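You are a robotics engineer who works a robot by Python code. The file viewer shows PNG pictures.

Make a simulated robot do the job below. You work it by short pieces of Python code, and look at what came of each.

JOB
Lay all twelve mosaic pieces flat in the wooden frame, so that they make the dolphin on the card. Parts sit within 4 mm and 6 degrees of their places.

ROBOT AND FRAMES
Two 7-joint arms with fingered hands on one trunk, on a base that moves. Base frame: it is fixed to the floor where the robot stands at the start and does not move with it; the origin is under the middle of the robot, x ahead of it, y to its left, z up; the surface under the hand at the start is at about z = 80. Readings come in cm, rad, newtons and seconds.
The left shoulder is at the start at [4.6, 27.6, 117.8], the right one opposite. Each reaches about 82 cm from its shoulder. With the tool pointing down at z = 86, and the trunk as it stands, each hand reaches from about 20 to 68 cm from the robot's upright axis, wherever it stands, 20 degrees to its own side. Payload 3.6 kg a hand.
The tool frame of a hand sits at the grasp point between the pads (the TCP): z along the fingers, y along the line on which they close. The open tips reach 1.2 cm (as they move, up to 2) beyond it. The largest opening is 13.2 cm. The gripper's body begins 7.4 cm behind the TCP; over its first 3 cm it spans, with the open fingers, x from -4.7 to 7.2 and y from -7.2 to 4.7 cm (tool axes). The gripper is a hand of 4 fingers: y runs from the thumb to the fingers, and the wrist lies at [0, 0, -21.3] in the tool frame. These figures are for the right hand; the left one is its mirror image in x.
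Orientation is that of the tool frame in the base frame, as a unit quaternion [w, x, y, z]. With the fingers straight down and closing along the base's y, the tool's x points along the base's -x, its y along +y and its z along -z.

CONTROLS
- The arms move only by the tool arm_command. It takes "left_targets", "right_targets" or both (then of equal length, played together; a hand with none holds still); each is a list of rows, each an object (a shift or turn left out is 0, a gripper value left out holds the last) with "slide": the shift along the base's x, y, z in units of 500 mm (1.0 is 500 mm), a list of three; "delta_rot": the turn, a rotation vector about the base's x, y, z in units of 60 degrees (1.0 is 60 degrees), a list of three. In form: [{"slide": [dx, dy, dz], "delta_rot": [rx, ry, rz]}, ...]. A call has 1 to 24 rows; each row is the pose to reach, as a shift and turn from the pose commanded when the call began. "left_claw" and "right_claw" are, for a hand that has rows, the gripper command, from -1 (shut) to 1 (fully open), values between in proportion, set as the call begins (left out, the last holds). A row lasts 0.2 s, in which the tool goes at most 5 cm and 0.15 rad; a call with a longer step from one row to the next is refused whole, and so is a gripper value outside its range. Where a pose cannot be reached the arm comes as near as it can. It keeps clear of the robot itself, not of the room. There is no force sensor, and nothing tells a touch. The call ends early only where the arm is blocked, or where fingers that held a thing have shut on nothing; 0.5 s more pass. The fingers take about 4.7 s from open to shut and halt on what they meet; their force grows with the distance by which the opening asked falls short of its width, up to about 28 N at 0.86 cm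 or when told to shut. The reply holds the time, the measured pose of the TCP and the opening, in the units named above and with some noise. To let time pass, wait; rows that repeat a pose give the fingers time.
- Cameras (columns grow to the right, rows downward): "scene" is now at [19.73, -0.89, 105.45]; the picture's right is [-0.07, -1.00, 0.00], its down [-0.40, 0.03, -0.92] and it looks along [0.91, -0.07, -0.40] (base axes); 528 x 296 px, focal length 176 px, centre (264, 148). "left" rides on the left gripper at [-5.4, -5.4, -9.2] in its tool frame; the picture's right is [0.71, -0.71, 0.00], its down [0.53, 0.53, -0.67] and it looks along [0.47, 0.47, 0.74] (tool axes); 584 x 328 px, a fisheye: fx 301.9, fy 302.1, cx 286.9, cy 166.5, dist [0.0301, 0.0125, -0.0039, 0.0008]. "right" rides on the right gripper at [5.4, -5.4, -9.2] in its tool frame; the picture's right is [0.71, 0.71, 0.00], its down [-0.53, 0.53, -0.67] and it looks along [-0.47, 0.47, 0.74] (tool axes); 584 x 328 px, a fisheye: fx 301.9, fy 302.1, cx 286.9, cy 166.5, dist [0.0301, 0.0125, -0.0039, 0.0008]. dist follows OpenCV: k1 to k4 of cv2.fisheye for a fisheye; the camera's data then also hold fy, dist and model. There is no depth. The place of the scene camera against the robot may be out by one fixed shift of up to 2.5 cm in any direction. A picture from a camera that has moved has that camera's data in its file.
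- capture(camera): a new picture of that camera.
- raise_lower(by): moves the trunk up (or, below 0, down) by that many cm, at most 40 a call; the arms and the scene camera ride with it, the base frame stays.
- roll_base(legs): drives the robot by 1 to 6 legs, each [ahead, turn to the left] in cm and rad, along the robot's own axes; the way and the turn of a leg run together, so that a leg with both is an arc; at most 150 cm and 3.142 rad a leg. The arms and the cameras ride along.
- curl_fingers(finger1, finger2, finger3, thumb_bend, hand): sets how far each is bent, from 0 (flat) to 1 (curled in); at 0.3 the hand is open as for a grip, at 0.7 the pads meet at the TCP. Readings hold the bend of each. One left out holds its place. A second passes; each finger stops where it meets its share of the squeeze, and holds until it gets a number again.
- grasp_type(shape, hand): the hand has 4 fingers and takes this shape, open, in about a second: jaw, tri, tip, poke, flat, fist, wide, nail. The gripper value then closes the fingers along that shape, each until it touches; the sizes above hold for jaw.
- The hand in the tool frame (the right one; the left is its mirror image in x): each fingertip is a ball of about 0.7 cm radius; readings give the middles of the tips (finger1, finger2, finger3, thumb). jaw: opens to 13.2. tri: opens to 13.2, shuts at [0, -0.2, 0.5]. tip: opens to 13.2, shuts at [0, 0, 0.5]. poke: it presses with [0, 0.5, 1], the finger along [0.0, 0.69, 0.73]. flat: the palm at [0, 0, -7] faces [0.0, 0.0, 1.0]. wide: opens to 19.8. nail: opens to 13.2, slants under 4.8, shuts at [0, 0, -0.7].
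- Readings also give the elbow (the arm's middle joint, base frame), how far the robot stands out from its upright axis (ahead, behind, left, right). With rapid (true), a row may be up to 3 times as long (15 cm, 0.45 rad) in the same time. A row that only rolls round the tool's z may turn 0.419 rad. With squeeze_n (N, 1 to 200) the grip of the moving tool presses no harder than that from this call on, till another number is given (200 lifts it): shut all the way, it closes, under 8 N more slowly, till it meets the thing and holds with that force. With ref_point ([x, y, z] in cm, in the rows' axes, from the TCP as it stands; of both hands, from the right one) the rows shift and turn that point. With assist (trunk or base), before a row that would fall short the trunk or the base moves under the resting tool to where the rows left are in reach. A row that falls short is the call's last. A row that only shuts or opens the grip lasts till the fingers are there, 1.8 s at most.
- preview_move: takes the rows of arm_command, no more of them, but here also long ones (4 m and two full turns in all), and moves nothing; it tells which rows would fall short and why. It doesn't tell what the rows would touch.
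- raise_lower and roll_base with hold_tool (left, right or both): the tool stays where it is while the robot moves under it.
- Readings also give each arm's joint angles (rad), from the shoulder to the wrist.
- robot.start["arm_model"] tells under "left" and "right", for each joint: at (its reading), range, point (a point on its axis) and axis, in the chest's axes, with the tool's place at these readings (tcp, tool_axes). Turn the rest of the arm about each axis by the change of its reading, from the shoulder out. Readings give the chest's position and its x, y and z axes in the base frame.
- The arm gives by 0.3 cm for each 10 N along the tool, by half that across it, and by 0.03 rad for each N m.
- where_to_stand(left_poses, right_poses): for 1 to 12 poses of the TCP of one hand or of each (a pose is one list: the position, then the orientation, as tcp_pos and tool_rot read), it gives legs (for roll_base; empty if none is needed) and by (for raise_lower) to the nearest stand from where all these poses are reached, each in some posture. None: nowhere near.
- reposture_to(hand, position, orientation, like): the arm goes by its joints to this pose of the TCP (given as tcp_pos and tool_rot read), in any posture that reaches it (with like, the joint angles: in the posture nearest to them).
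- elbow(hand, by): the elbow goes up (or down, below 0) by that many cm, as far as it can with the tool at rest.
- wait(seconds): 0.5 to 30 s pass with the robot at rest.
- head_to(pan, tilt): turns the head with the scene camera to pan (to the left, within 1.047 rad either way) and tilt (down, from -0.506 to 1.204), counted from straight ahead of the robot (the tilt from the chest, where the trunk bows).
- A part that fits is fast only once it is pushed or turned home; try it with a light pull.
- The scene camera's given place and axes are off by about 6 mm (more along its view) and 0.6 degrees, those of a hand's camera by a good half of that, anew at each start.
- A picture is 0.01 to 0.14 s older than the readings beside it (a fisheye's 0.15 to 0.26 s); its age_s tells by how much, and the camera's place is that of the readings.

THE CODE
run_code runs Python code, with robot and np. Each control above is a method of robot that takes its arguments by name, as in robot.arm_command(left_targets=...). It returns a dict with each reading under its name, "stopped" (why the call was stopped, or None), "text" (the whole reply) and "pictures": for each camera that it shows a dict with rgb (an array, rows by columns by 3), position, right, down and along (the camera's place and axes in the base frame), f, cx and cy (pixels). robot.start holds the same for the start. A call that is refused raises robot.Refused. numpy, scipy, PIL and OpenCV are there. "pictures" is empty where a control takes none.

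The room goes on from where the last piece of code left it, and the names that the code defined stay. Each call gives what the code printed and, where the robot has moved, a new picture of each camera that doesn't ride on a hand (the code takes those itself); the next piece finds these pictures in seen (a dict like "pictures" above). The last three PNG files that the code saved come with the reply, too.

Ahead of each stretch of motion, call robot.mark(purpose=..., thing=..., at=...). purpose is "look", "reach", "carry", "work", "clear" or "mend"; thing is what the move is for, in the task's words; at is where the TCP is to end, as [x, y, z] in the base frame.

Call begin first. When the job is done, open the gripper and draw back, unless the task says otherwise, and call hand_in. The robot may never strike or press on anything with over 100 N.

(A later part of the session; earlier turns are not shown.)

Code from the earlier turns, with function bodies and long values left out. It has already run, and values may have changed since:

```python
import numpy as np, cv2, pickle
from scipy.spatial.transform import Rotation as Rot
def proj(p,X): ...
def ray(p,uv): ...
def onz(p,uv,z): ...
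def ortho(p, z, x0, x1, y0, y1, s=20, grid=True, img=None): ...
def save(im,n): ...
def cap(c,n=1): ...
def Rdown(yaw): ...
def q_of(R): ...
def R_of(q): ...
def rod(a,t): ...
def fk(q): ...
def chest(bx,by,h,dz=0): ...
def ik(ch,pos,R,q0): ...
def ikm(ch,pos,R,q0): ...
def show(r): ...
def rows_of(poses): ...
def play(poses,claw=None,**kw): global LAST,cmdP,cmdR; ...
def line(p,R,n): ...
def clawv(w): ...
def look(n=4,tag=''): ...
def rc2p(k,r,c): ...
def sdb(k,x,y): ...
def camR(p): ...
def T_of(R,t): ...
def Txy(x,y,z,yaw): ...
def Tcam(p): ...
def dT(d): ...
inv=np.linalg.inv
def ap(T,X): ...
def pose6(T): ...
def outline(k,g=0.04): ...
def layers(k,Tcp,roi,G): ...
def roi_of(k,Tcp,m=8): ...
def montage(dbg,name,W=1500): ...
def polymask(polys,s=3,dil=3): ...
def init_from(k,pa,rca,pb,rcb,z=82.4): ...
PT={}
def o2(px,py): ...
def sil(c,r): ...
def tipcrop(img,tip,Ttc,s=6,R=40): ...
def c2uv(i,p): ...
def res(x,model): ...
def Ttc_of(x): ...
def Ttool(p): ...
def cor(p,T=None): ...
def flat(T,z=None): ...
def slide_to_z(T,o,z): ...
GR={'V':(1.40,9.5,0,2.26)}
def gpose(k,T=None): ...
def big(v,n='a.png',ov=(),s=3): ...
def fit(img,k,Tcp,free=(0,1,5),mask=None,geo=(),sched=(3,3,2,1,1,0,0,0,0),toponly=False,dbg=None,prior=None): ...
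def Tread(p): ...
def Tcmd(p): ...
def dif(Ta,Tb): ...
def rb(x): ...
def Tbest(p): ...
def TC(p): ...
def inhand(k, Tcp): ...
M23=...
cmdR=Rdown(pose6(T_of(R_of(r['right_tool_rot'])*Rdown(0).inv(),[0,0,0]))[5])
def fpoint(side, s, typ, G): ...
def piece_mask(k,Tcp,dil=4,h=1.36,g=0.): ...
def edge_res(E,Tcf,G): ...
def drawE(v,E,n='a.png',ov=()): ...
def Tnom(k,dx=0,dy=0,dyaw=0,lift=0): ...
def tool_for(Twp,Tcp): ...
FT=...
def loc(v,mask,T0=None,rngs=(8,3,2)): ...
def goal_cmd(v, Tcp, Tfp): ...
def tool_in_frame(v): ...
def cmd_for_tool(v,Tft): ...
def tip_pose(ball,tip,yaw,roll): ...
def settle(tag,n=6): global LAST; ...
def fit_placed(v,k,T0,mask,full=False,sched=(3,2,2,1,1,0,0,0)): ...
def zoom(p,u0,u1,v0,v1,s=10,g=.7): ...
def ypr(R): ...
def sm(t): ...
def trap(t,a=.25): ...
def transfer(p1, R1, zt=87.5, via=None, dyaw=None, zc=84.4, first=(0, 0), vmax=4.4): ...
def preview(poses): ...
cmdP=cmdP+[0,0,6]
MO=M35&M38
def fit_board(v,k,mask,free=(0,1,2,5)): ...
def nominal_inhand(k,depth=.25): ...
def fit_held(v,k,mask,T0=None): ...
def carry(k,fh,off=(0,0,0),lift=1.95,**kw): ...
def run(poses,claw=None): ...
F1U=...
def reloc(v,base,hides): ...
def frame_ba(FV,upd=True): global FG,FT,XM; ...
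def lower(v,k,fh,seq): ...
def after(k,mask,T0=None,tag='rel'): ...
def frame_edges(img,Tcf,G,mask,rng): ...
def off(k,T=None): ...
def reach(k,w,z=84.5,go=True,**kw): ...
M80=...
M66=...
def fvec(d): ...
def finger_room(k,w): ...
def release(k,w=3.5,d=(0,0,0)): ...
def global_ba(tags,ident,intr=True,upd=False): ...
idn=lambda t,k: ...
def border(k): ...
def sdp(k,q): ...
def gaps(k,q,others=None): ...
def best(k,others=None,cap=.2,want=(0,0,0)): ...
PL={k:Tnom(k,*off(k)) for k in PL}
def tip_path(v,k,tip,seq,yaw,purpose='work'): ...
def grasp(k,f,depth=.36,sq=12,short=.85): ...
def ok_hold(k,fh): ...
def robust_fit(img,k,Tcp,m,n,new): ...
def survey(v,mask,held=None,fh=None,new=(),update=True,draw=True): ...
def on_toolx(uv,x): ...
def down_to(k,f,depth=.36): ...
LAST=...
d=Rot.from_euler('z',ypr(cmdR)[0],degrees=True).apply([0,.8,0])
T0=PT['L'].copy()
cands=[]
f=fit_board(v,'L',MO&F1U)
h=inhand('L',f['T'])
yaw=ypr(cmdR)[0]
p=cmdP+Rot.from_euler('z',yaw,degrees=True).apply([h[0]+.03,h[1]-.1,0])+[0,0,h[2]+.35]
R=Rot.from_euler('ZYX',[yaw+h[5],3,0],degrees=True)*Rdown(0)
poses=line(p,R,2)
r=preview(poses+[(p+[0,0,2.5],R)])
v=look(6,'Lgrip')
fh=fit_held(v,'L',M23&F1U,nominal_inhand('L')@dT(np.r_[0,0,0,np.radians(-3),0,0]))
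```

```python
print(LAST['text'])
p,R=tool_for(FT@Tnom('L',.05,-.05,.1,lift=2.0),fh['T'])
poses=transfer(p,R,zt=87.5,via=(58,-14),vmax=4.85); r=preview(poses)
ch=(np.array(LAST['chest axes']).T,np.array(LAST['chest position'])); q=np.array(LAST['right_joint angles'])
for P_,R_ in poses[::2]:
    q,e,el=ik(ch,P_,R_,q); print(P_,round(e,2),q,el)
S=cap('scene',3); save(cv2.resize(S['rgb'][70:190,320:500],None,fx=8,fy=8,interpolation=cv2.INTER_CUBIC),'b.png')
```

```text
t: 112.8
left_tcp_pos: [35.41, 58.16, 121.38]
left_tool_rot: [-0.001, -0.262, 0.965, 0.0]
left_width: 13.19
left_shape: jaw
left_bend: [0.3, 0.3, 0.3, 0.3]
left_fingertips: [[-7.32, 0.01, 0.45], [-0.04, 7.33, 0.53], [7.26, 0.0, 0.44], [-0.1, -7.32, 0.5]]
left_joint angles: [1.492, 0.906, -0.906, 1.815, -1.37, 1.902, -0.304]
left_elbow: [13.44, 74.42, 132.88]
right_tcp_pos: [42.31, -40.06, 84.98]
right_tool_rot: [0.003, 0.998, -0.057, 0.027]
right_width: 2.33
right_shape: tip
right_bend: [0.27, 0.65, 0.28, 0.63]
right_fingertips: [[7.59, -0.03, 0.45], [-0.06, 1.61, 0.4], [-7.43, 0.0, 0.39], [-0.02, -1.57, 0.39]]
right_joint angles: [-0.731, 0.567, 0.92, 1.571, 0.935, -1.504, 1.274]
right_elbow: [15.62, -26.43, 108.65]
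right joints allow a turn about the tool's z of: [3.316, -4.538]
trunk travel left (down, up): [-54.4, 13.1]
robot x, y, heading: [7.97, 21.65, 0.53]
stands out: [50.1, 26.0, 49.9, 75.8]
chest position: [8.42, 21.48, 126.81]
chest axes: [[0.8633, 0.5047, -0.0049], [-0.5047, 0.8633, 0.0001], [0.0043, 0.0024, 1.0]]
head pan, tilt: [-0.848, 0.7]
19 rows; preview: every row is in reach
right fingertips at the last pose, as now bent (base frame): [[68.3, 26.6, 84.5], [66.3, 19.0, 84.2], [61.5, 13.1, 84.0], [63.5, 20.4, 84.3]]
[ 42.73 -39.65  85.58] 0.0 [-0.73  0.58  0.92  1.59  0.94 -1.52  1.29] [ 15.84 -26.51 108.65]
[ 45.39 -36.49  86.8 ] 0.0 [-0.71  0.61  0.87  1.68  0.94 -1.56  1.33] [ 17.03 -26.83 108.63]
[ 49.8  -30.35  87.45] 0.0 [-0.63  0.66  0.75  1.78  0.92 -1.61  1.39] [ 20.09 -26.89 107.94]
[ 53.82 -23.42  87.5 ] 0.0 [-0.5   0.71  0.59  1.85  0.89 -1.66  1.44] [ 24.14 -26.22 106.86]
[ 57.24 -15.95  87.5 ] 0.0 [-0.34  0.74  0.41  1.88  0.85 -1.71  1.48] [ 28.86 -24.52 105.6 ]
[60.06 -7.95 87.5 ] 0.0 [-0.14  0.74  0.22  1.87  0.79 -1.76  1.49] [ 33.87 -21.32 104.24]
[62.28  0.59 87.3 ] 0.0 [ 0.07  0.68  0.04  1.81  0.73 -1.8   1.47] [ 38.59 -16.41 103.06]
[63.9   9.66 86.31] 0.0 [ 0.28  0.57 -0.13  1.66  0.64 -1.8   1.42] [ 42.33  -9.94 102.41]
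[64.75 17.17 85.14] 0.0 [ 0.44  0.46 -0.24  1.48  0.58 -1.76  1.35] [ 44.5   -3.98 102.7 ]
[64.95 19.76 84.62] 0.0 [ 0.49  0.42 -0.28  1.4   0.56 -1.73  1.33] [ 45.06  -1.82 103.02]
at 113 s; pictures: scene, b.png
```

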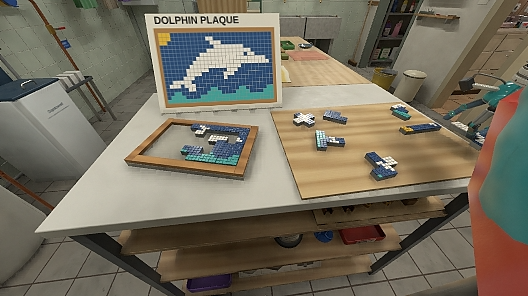

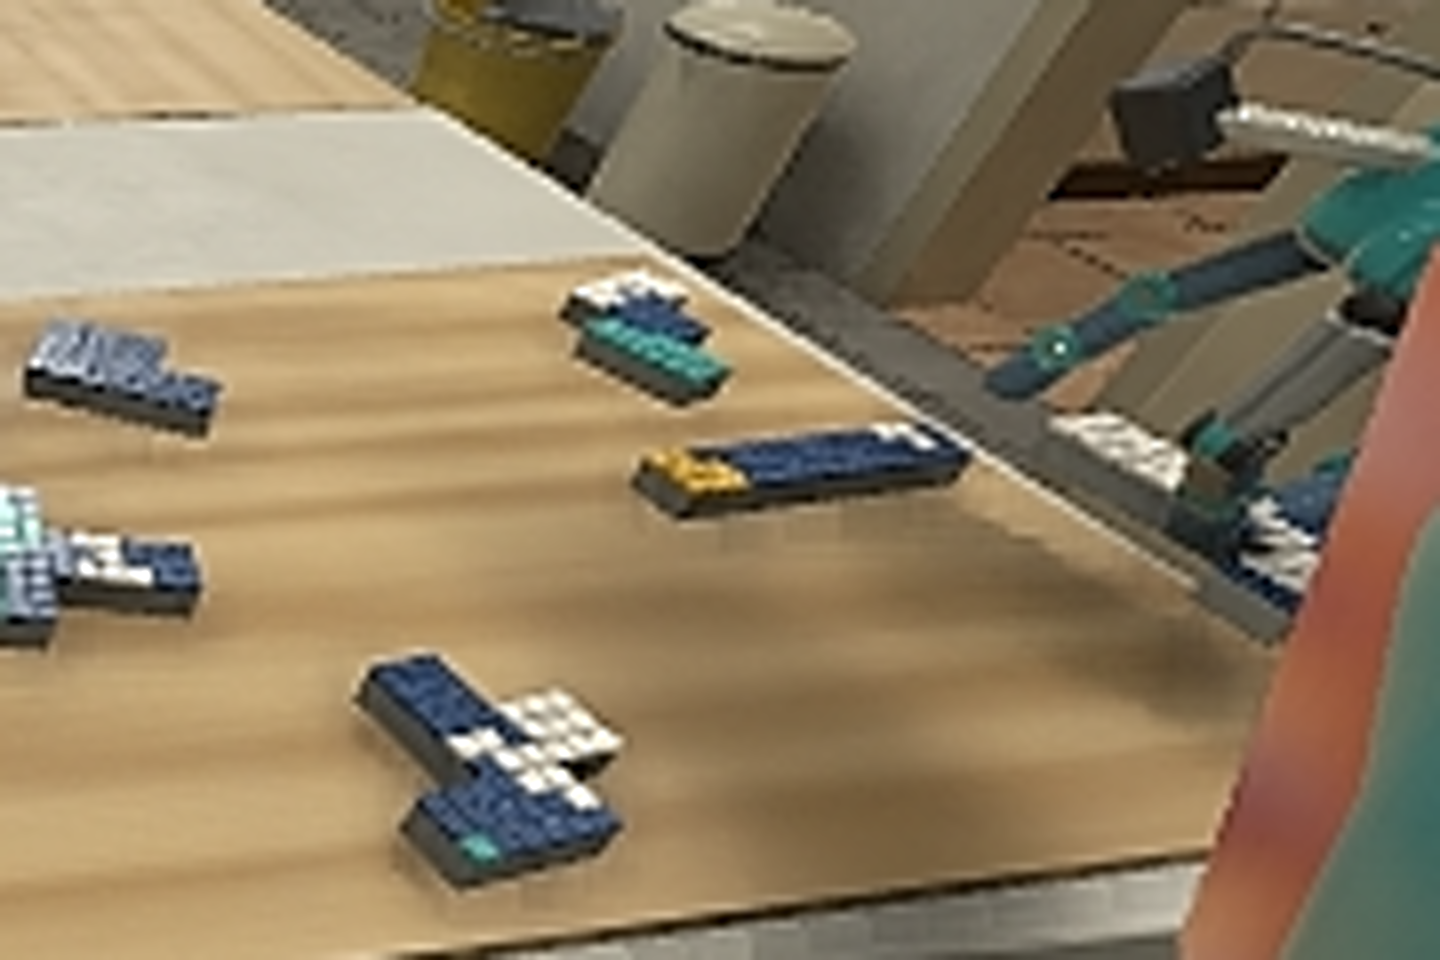

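```python
carry('L',fh,off=(.05,-.05,.1),lift=2.0,zt=87.5,via=(58,-14),vmax=4.6)
v=settle('Lover'); show(LAST); fh=fit_held(v,'L',M23&F1U,fh['T']); survey(v,M23,'L',fh); qL=best('L')
```

```text
20 rows; preview: every row is in reach
right fingertips at the last pose, as now bent (base frame): [[68.3, 26.6, 84.5], [66.3, 19.0, 84.2], [61.5, 13.1, 84.0], [63.5, 20.4, 84.3]]
t 117.3 stop None tcp [64.88, 19.72, 84.7] cmd [64.95 19.76 84.62] rpy [  -0.96    1.94 -116.93] w 2.33 
  tips [[7.59, -0.03, 0.45], [-0.06, 1.61, 0.4], [-7.43, 0.0, 0.39], [-0.02, -1.57, 0.39]] q [0.492, 0.436, -0.293, 1.422, 0.581, -1.731, 1.351]
t 117.8 stop None tcp [64.86, 19.77, 84.68] cmd [64.95 19.76 84.62] rpy [  -1.06    2.   -116.68] w 2.33 
  tips [[7.59, -0.03, 0.45], [-0.06, 1.61, 0.4], [-7.43, 0.0, 0.39], [-0.02, -1.57, 0.39]] q [0.49, 0.436, -0.293, 1.422, 0.581, -1.73, 1.347]
L held [ 0.03  0.1  -0.2  -1.82 -0.87 -0.29] 6.32 13151
loc d [ 0.07 -0.09 -0.02] [-0.13  0.05  0.16] 00:5/-0.1 01:3/0.3 02:33/0.0 32:20/0.0
joint d [ 0.1  -0.08 -0.04] [-0.06 -0.04  0.12] edge rms 0.14
  V was [ 0.1  -0.07 -0.01] now [ 0.12 -0.07  0.08] | alone [ 0.11 -0.07  0.02 -0.01  0.11  0.34] rms 4.03 n 1153 res 0.08
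  U was [-0.03 -0.02  0.62] now [-0.01 -0.03  0.87] | alone [-0.02 -0.07 -0.06  0.32  0.6   0.62] rms 4.78 n 7588 res 0.18
  Z was [ 0.02 -0.06  0.51] now [ 0.02 -0.06  0.42] | alone [ 0.01 -0.05  0.02 -0.13 -0.3   0.46] rms 5.05 n 13480 res 0.07
  Y was [ 0.11 -0.04  0.19] now [ 0.07 -0.03 -0.07] | alone [ 0.07 -0.03  0.01 -0.01  0.11 -0.11] rms 5.25 n 3843 res 0.05
HELD off [ 0.04  0.07  2.    0.11  0.13 -0.06]
L best [ 0.05 -0.05  0.1 ] {'V': 0.11, 'U': 0.18, 'Z': 0.11, 'Y': 0.11}
at 118 s; pictures: scene, a.png
```

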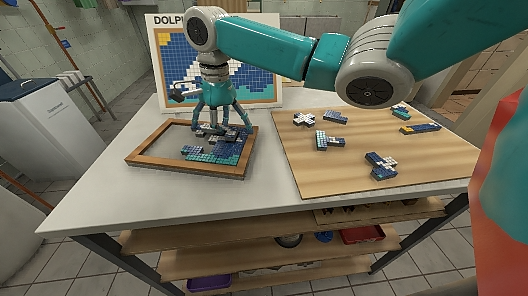

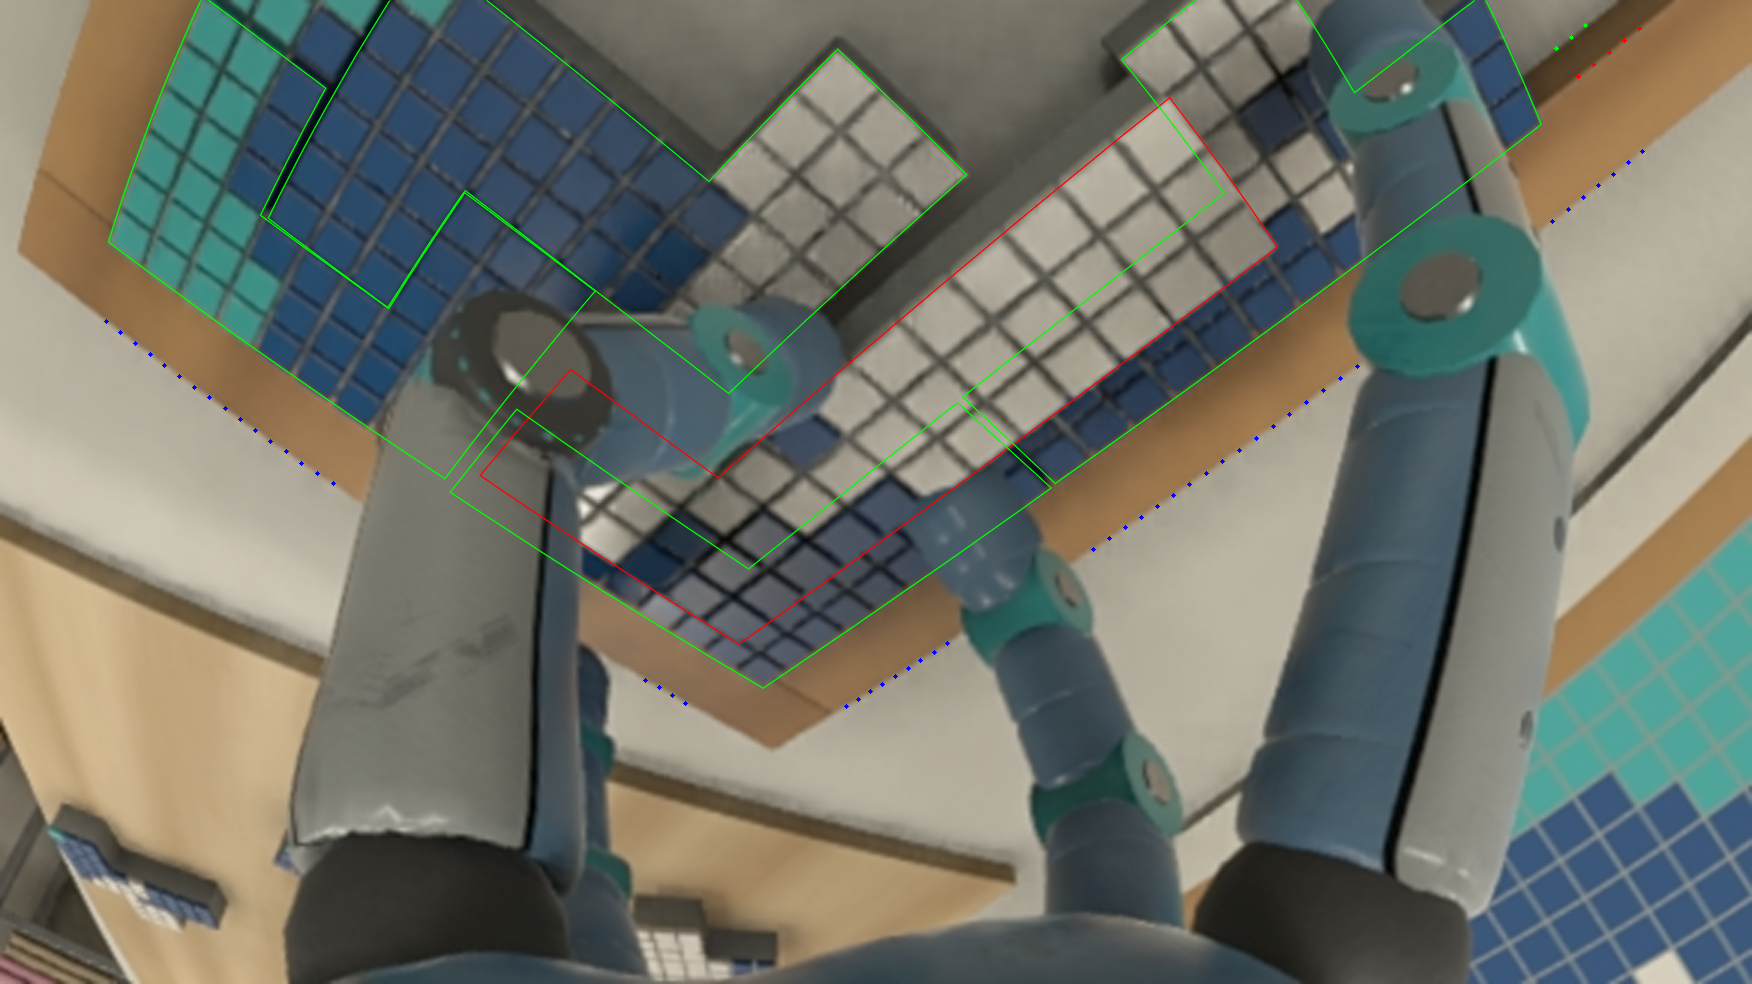

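```python
lower(v,'L',fh,[(.05,-.05,.05,1.7),(.05,-.05,.05,1.24)])
v=settle('Lin'); fh=fit_held(v,'L',M23&F1U,fh['T']); survey(v,M23,'L',fh); vin=v
d=dif(v['Tfc']@fh['T'],Tnom('L')); print(gaps('L',d[[0,1,5]]))
```

```text
t 118.6 stop None tcp [64.93, 19.84, 83.75] cmd [64.91 19.65 83.86] rpy [  -1.05    2.   -116.42] w 2.33 
  tips [[7.59, -0.03, 0.45], [-0.06, 1.61, 0.4], [-7.43, 0.0, 0.39], [-0.02, -1.57, 0.39]] q [0.485, 0.433, -0.3, 1.405, 0.576, -1.709, 1.337]
L held [ 0.04  0.1  -0.21 -1.85 -0.85 -0.31] 6.17 13141
loc d [ 0.01 -0.11 -0.07] [-0.13  0.06 -0.09] 00:3/-0.1 01:4/0.3 02:29/-0.0 32:20/0.0
joint d [ 0.03 -0.08 -0.05] [-0.06  0.   -0.1 ] edge rms 0.16
  V was [ 0.11 -0.07 -0.  ] now [ 0.11 -0.07  0.07] | alone [ 0.12 -0.09 -0.01  0.01  0.09  0.15] rms 4.83 n 2345 res 0.05
  U was [-0.02 -0.02  0.73] now [-0.02 -0.02  0.89] | alone [-0.03 -0.05 -0.05  0.13  0.48  0.69] rms 4.88 n 8066 res 0.16
  Z was [ 0.02 -0.06  0.46] now [ 0.02 -0.05  0.34] | alone [ 0.01 -0.04  0.01 -0.09 -0.23  0.37] rms 4.84 n 14235 res 0.04
  Y was [ 0.1  -0.03  0.11] now [ 0.07 -0.03 -0.19] | alone [ 0.07 -0.03  0.    0.01  0.09 -0.23] rms 4.98 n 4634 res 0.05
HELD off [ 0.01 -0.06  1.18 -0.04  0.18  0.34]
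{'rim': 2.4260775577307285, 'V': 0.09118961501651408, 'U': 0.16187104010350722, 'Z': 0.09824845983881976, 'N': 4.913465058956209, 'Y': 0.11773805280220868}
at 119 s; pictures: scene, a.png
```

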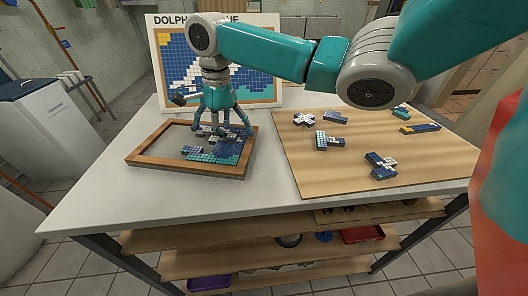

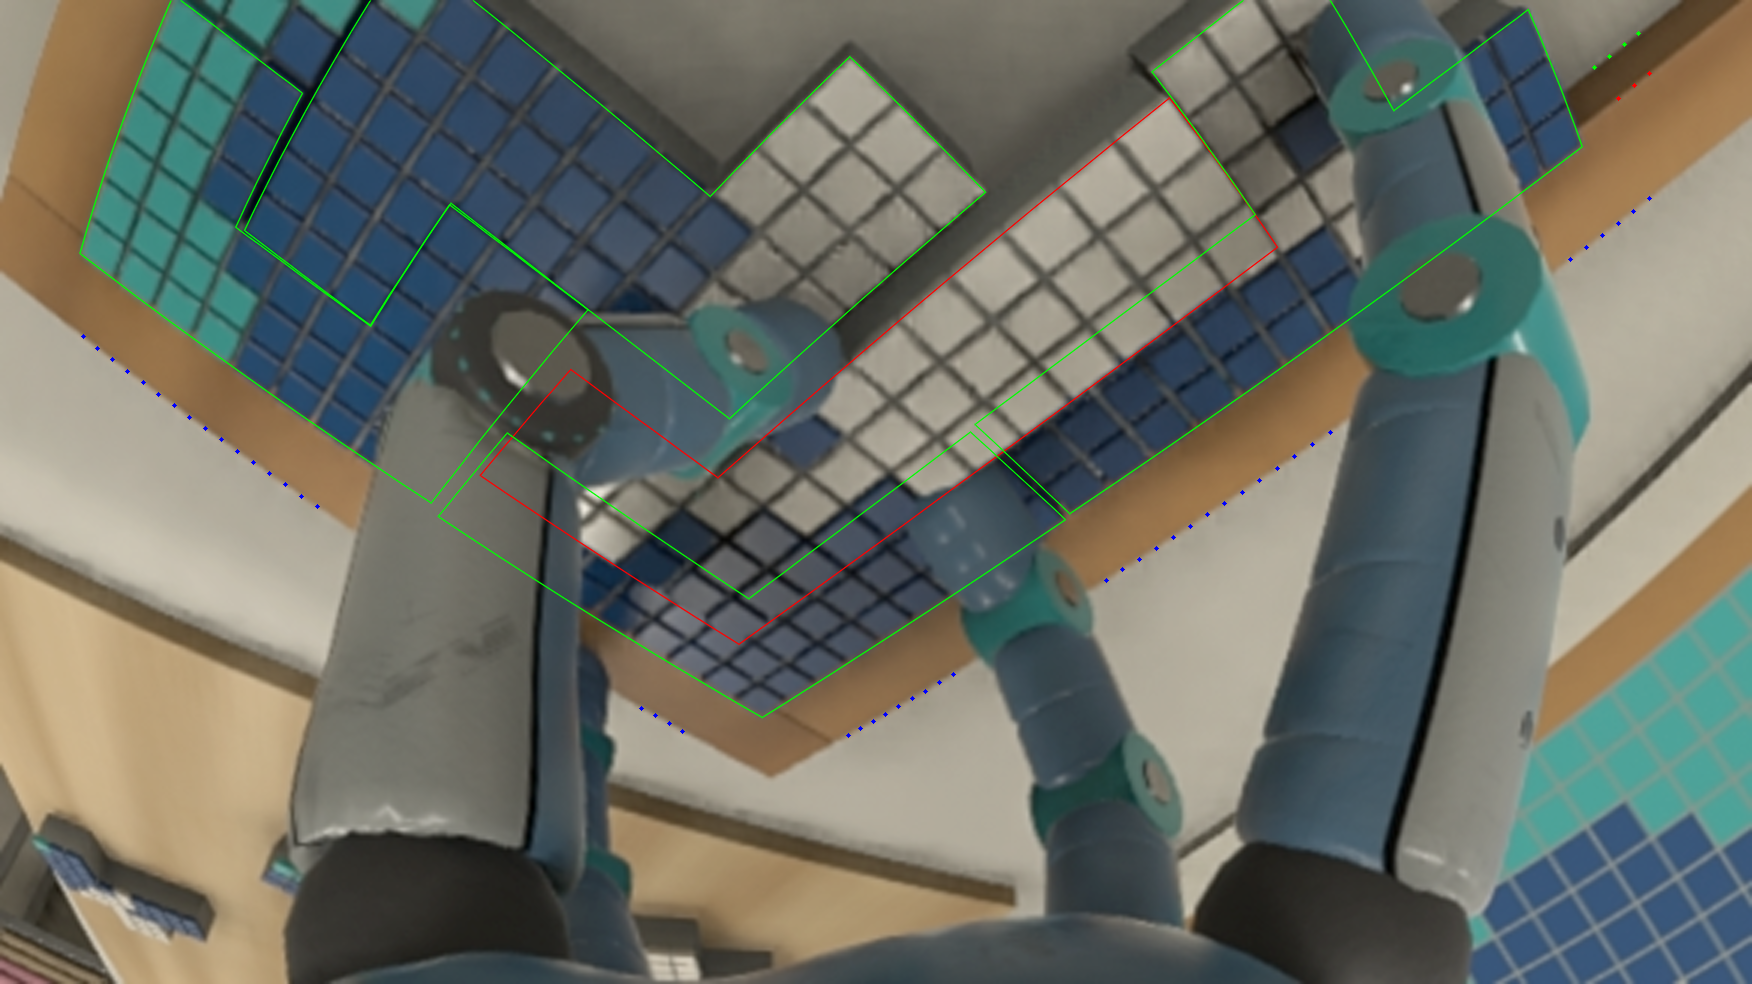

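```python
release('L',3.4); v=settle('Lrel'); PL['L']=Tnom('L',.03,-.05,.1); survey(v,MO&M23,new=['L']); best('F')
```

```text
t 120.4 stop None tcp [64.93, 19.83, 83.79] cmd [64.91 19.65 83.86] rpy [  -1.05    2.   -116.42] w 3.39 
  tips [[9.38, 0.05, -0.64], [-0.04, 2.28, 0.47], [-9.17, -0.08, -0.65], [0.0, -2.36, 0.54]] q [0.485, 0.433, -0.3, 1.407, 0.576, -1.709, 1.337]
loc d [ 0.02 -0.05  0.02] [-0.1   0.02 -0.07] 02:27/0.0 32:16/0.0
joint d [ 0.03 -0.05 -0.04] [-0.04 -0.01 -0.04] edge rms 0.11
  V was [ 0.11 -0.07  0.01] now [ 0.11 -0.09  0.17] | alone [ 0.12 -0.1  -0.01  0.04  0.05  0.26] rms 5.83 n 4780 res 0.05
  U was [-0.02 -0.02  0.8 ] now [-0.02 -0.02  0.76] | alone [-0.03 -0.07 -0.07  0.    0.43  0.61] rms 4.75 n 6050 res 0.14
  Z was [ 0.02 -0.05  0.39] now [ 0.02 -0.05  0.39] | alone [ 0.02 -0.05 -0.   -0.21  0.07  0.34] rms 5.26 n 12767 res 0.05
  Y was [ 0.09 -0.03  0.02] now [ 0.09 -0.02 -0.24] | alone [ 0.07 -0.02  0.03  0.31  0.27 -0.09] rms 4.76 n 7146 res 0.06
  L was [ 0.03 -0.05  0.1 ] now [0.06 0.05 0.89] | alone [ 0.06  0.05  0.   -0.13  0.08  0.84] rms 5.89 n 10684 res 0.04
F best [-0.04 -0.01  0.43] {'Z': 0.12, 'N': 0.12, 'Y': 0.24, 'L': 0.12}
at 121 s; pictures: scene, a.png
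```

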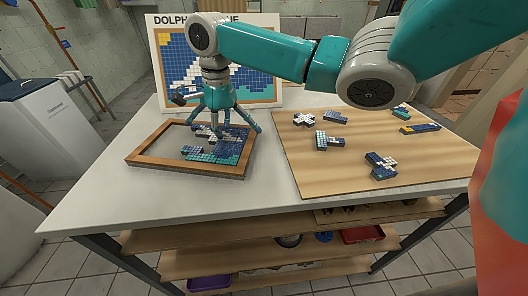

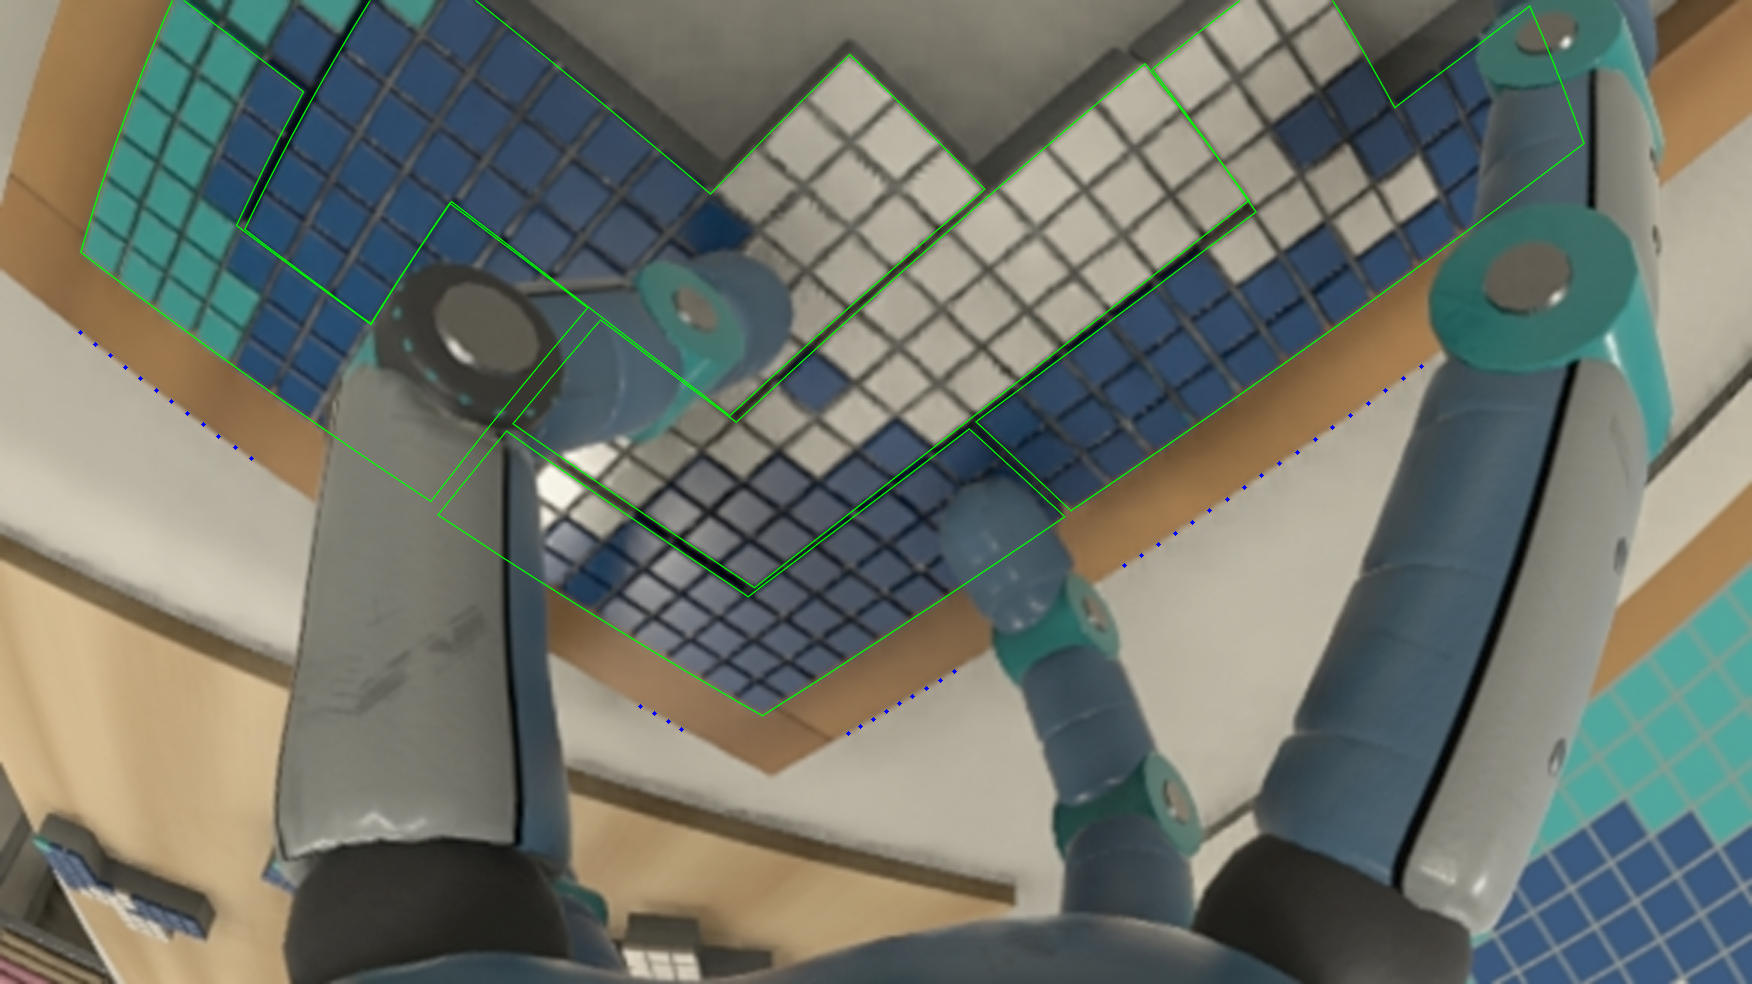

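```python
GR['F']=(3.5,5.5,0,7.08); finger_room('F',8)
v=reach('F',8.0,zt=86.5); print(LAST['right_joint angles'])
f=fit_board(v,'F',M80)
big(v,ov=[(ap(f['T'],outline('F')),(255,0,0))])
```

```text
F {'f2': (3.49, 'T'), 'th': (4.25, 'I'), 'f3': (4.25, 'I'), 'f1': (4.25, 'I')}
[ 43.48 -12.72  82.  ] -92.47425487530369
14 rows; preview: every row is in reach
right fingertips at the last pose, as now bent (base frame): [[43.8, -3.3, 83.2], [45.8, -12.8, 81.9], [43.0, -22.2, 83.1], [41.1, -12.6, 81.8]]
t 123.8 stop None tcp [43.53, -12.7, 84.56] cmd [ 43.48 -12.72  84.5 ] rpy [  0.08   0.24 -92.27] w 7.99 
  tips [[9.66, 0.02, -0.9], [-0.02, 4.64, 0.55], [-9.62, -0.03, -0.83], [-0.07, -4.61, 0.54]] q [-0.757, 0.927, 0.138, 2.246, 0.841, -1.368, 0.808]
elbow [21.65, -30.42, 113.77]
[-0.756, 0.927, 0.136, 2.246, 0.841, -1.37, 0.81]
F moved [ 0.   -0.05  0.04  0.    0.   -0.26] inhand [ 0.03 -0.01 -2.47  0.05 -0.1  -0.36] rms 5.46 n 16388
at 124 s; pictures: scene, a.png
```

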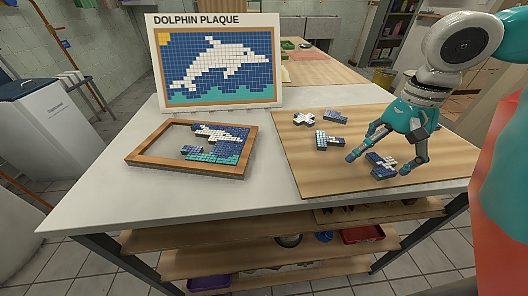

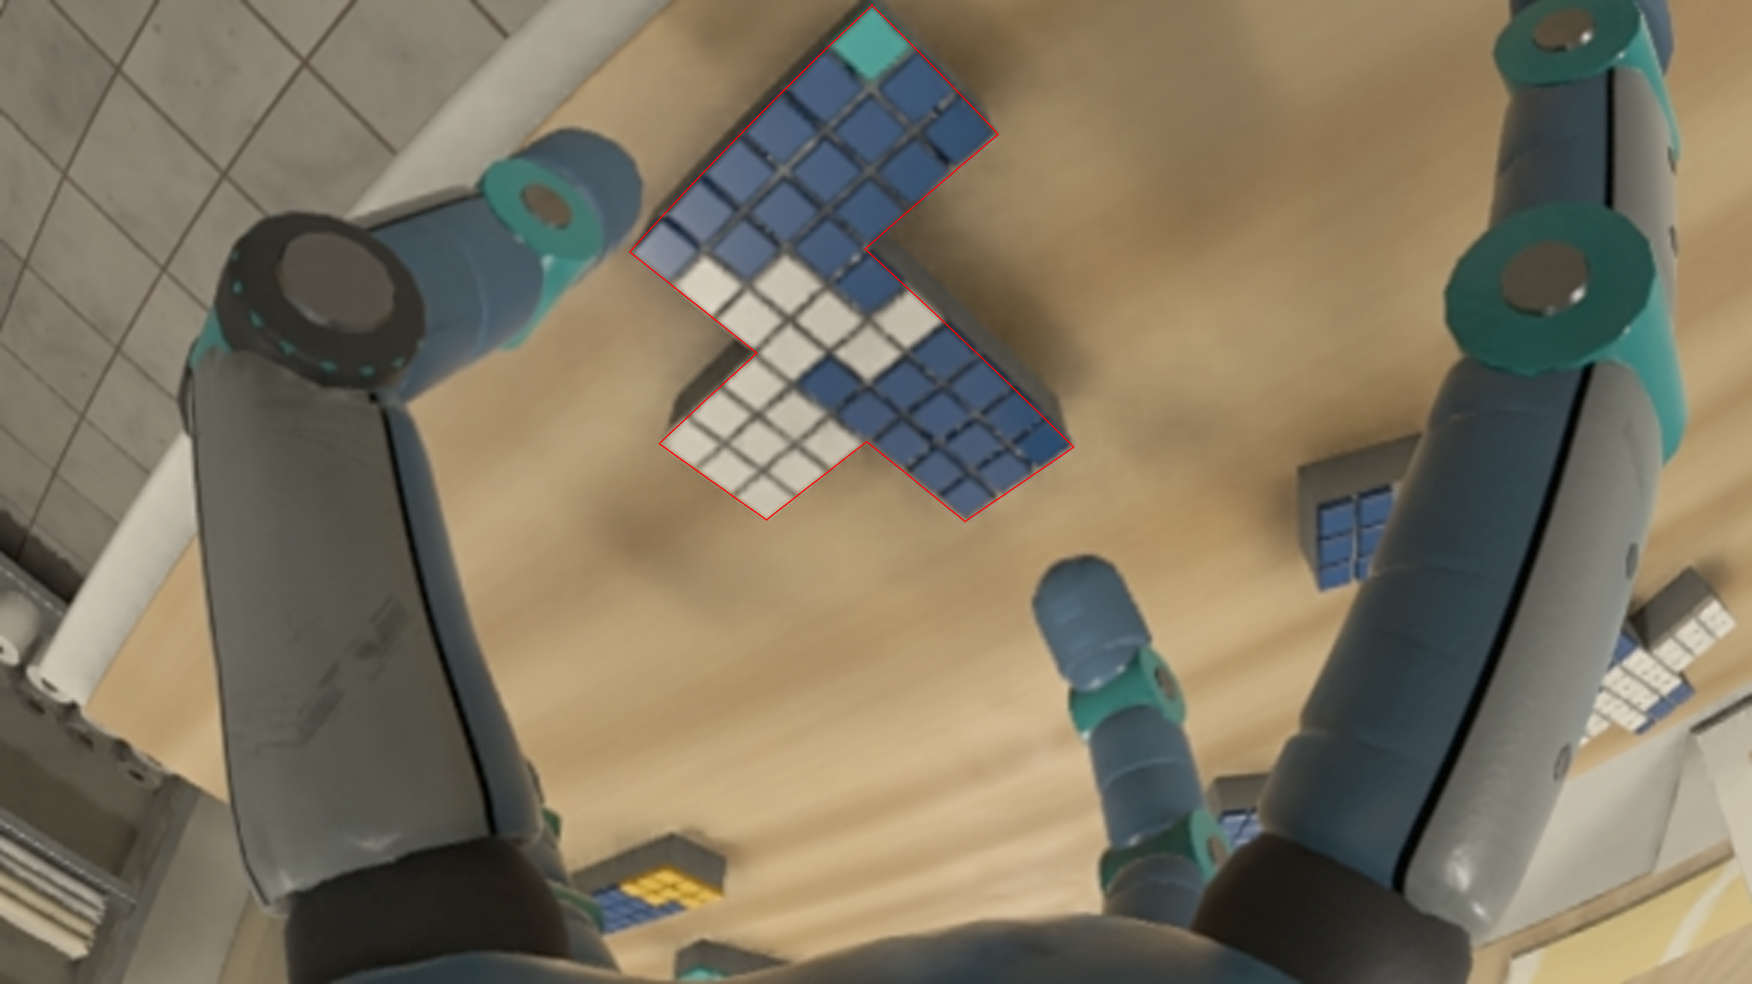

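```python
r=grasp('F',f,depth=.35)
v=look(6,'Fgrip'); fh=fit_held(v,'F',M66); big(v,'b.png',ov=[(ap(fh['T'],outline('F')),(255,0,0))])
if ok_hold('F',fh):
    carry('F',fh,off=(-.02,-.06,.4),zt=86.5)
    v=settle('Fover'); fh=fit_held(v,'F',M66,fh['T']); survey(v,M66,'F',fh); qF=best('F')
```

```text
t 125.4 stop None tcp [43.36, -12.68, 82.34] cmd [ 43.37 -12.75  82.38] rpy [ -0.08   0.08 -92.75] w 7.99 
  tips [[9.66, 0.02, -0.9], [-0.02, 4.64, 0.55], [-9.62, -0.03, -0.83], [-0.07, -4.61, 0.54]] q [-0.733, 0.895, 0.084, 2.192, 0.796, -1.335, 0.798]
t 126.7 stop None tcp [43.39, -12.78, 82.38] cmd [ 43.37 -12.75  82.38] rpy [ -0.08   0.08 -92.75] w 6.59 
  tips [[8.77, 0.08, -0.34], [0.03, 3.91, 0.59], [-8.84, -0.02, -0.23], [-0.04, -3.99, 0.51]] q [-0.731, 0.897, 0.084, 2.19, 0.796, -1.335, 0.798]
F held [-0.04  0.06 -0.28 -0.12 -0.43  0.03] 5.28 15682
15 rows; preview: every row is in reach
right fingertips at the last pose, as now bent (base frame): [[54.7, 29.6, 85.1], [64.3, 29.1, 84.2], [70.5, 21.7, 84.8], [60.8, 22.1, 84.2]]
t 130.5 stop None tcp [62.7, 25.62, 84.67] cmd [62.66 25.67 84.63] rpy [  0.31   0.66 -26.82] w 6.58 
  tips [[7.54, 0.0, 0.33], [0.03, 3.91, 0.59], [-7.63, 0.06, 0.34], [-0.04, -3.99, 0.51]] q [0.691, 0.527, -0.702, 1.353, 0.843, -1.588, 0.072]
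F held [-0.06  0.04 -0.27 -0.28 -0.28  0.03] 5.4 15725
loc d [-0.04 -0.07 -0.08] [-0.06 -0.01  0.16] 00:15/-0.1 01:12/0.2 02:36/-0.0 10:10/-0.1 11:12/0.1 12:5/0.0
joint d [-0.02 -0.03 -0.  ] [-0.06 -0.02  0.12] edge rms 0.15
  V was [ 0.11 -0.07  0.06] now [ 0.12 -0.09 -0.06] | alone [ 0.17 -0.12 -0.05 -0.05 -0.44  0.01] rms 4.97 n 5880 res 0.09
  U was [-0.02 -0.02  0.79] now [-0.02 -0.04  0.7 ] | alone [ 0.   -0.05 -0.05 -0.02 -0.02  0.76] rms 3.16 n 2749 res 0.10
  Z was [ 0.02 -0.05  0.39] now [ 0.02 -0.05  0.26] | alone [ 0.03 -0.05 -0.01 -0.02 -0.02  0.22] rms 3.8 n 5287 res 0.05
  N was [-0.07  0.04  0.69] now [-0.07  0.05  0.4 ] | alone [-0.07  0.05 -0.01  0.18  0.2   0.37] rms 9.24 n 9781 res 0.04
  Y was [ 0.09 -0.03 -0.09] now [ 0.07 -0.   -0.06] | alone [ 0.1   0.01 -0.02 -0.02 -0.02 -0.05] rms 5.65 n 4034 res 0.06
  L was [0.06 0.05 0.89] now [0.06 0.05 1.01] | alone [ 0.06  0.05 -0.   -0.02 -0.02  1.03] rms 5.4 n 4347 res 0.03
HELD off [-0.02 -0.12  1.93  0.06  0.35  0.18]
F best [-0.04  0.    0.49] {'Z': 0.13, 'N': 0.13, 'Y': 0.24, 'L': 0.13}
at 131 s; pictures: scene, b.png, a.png
```

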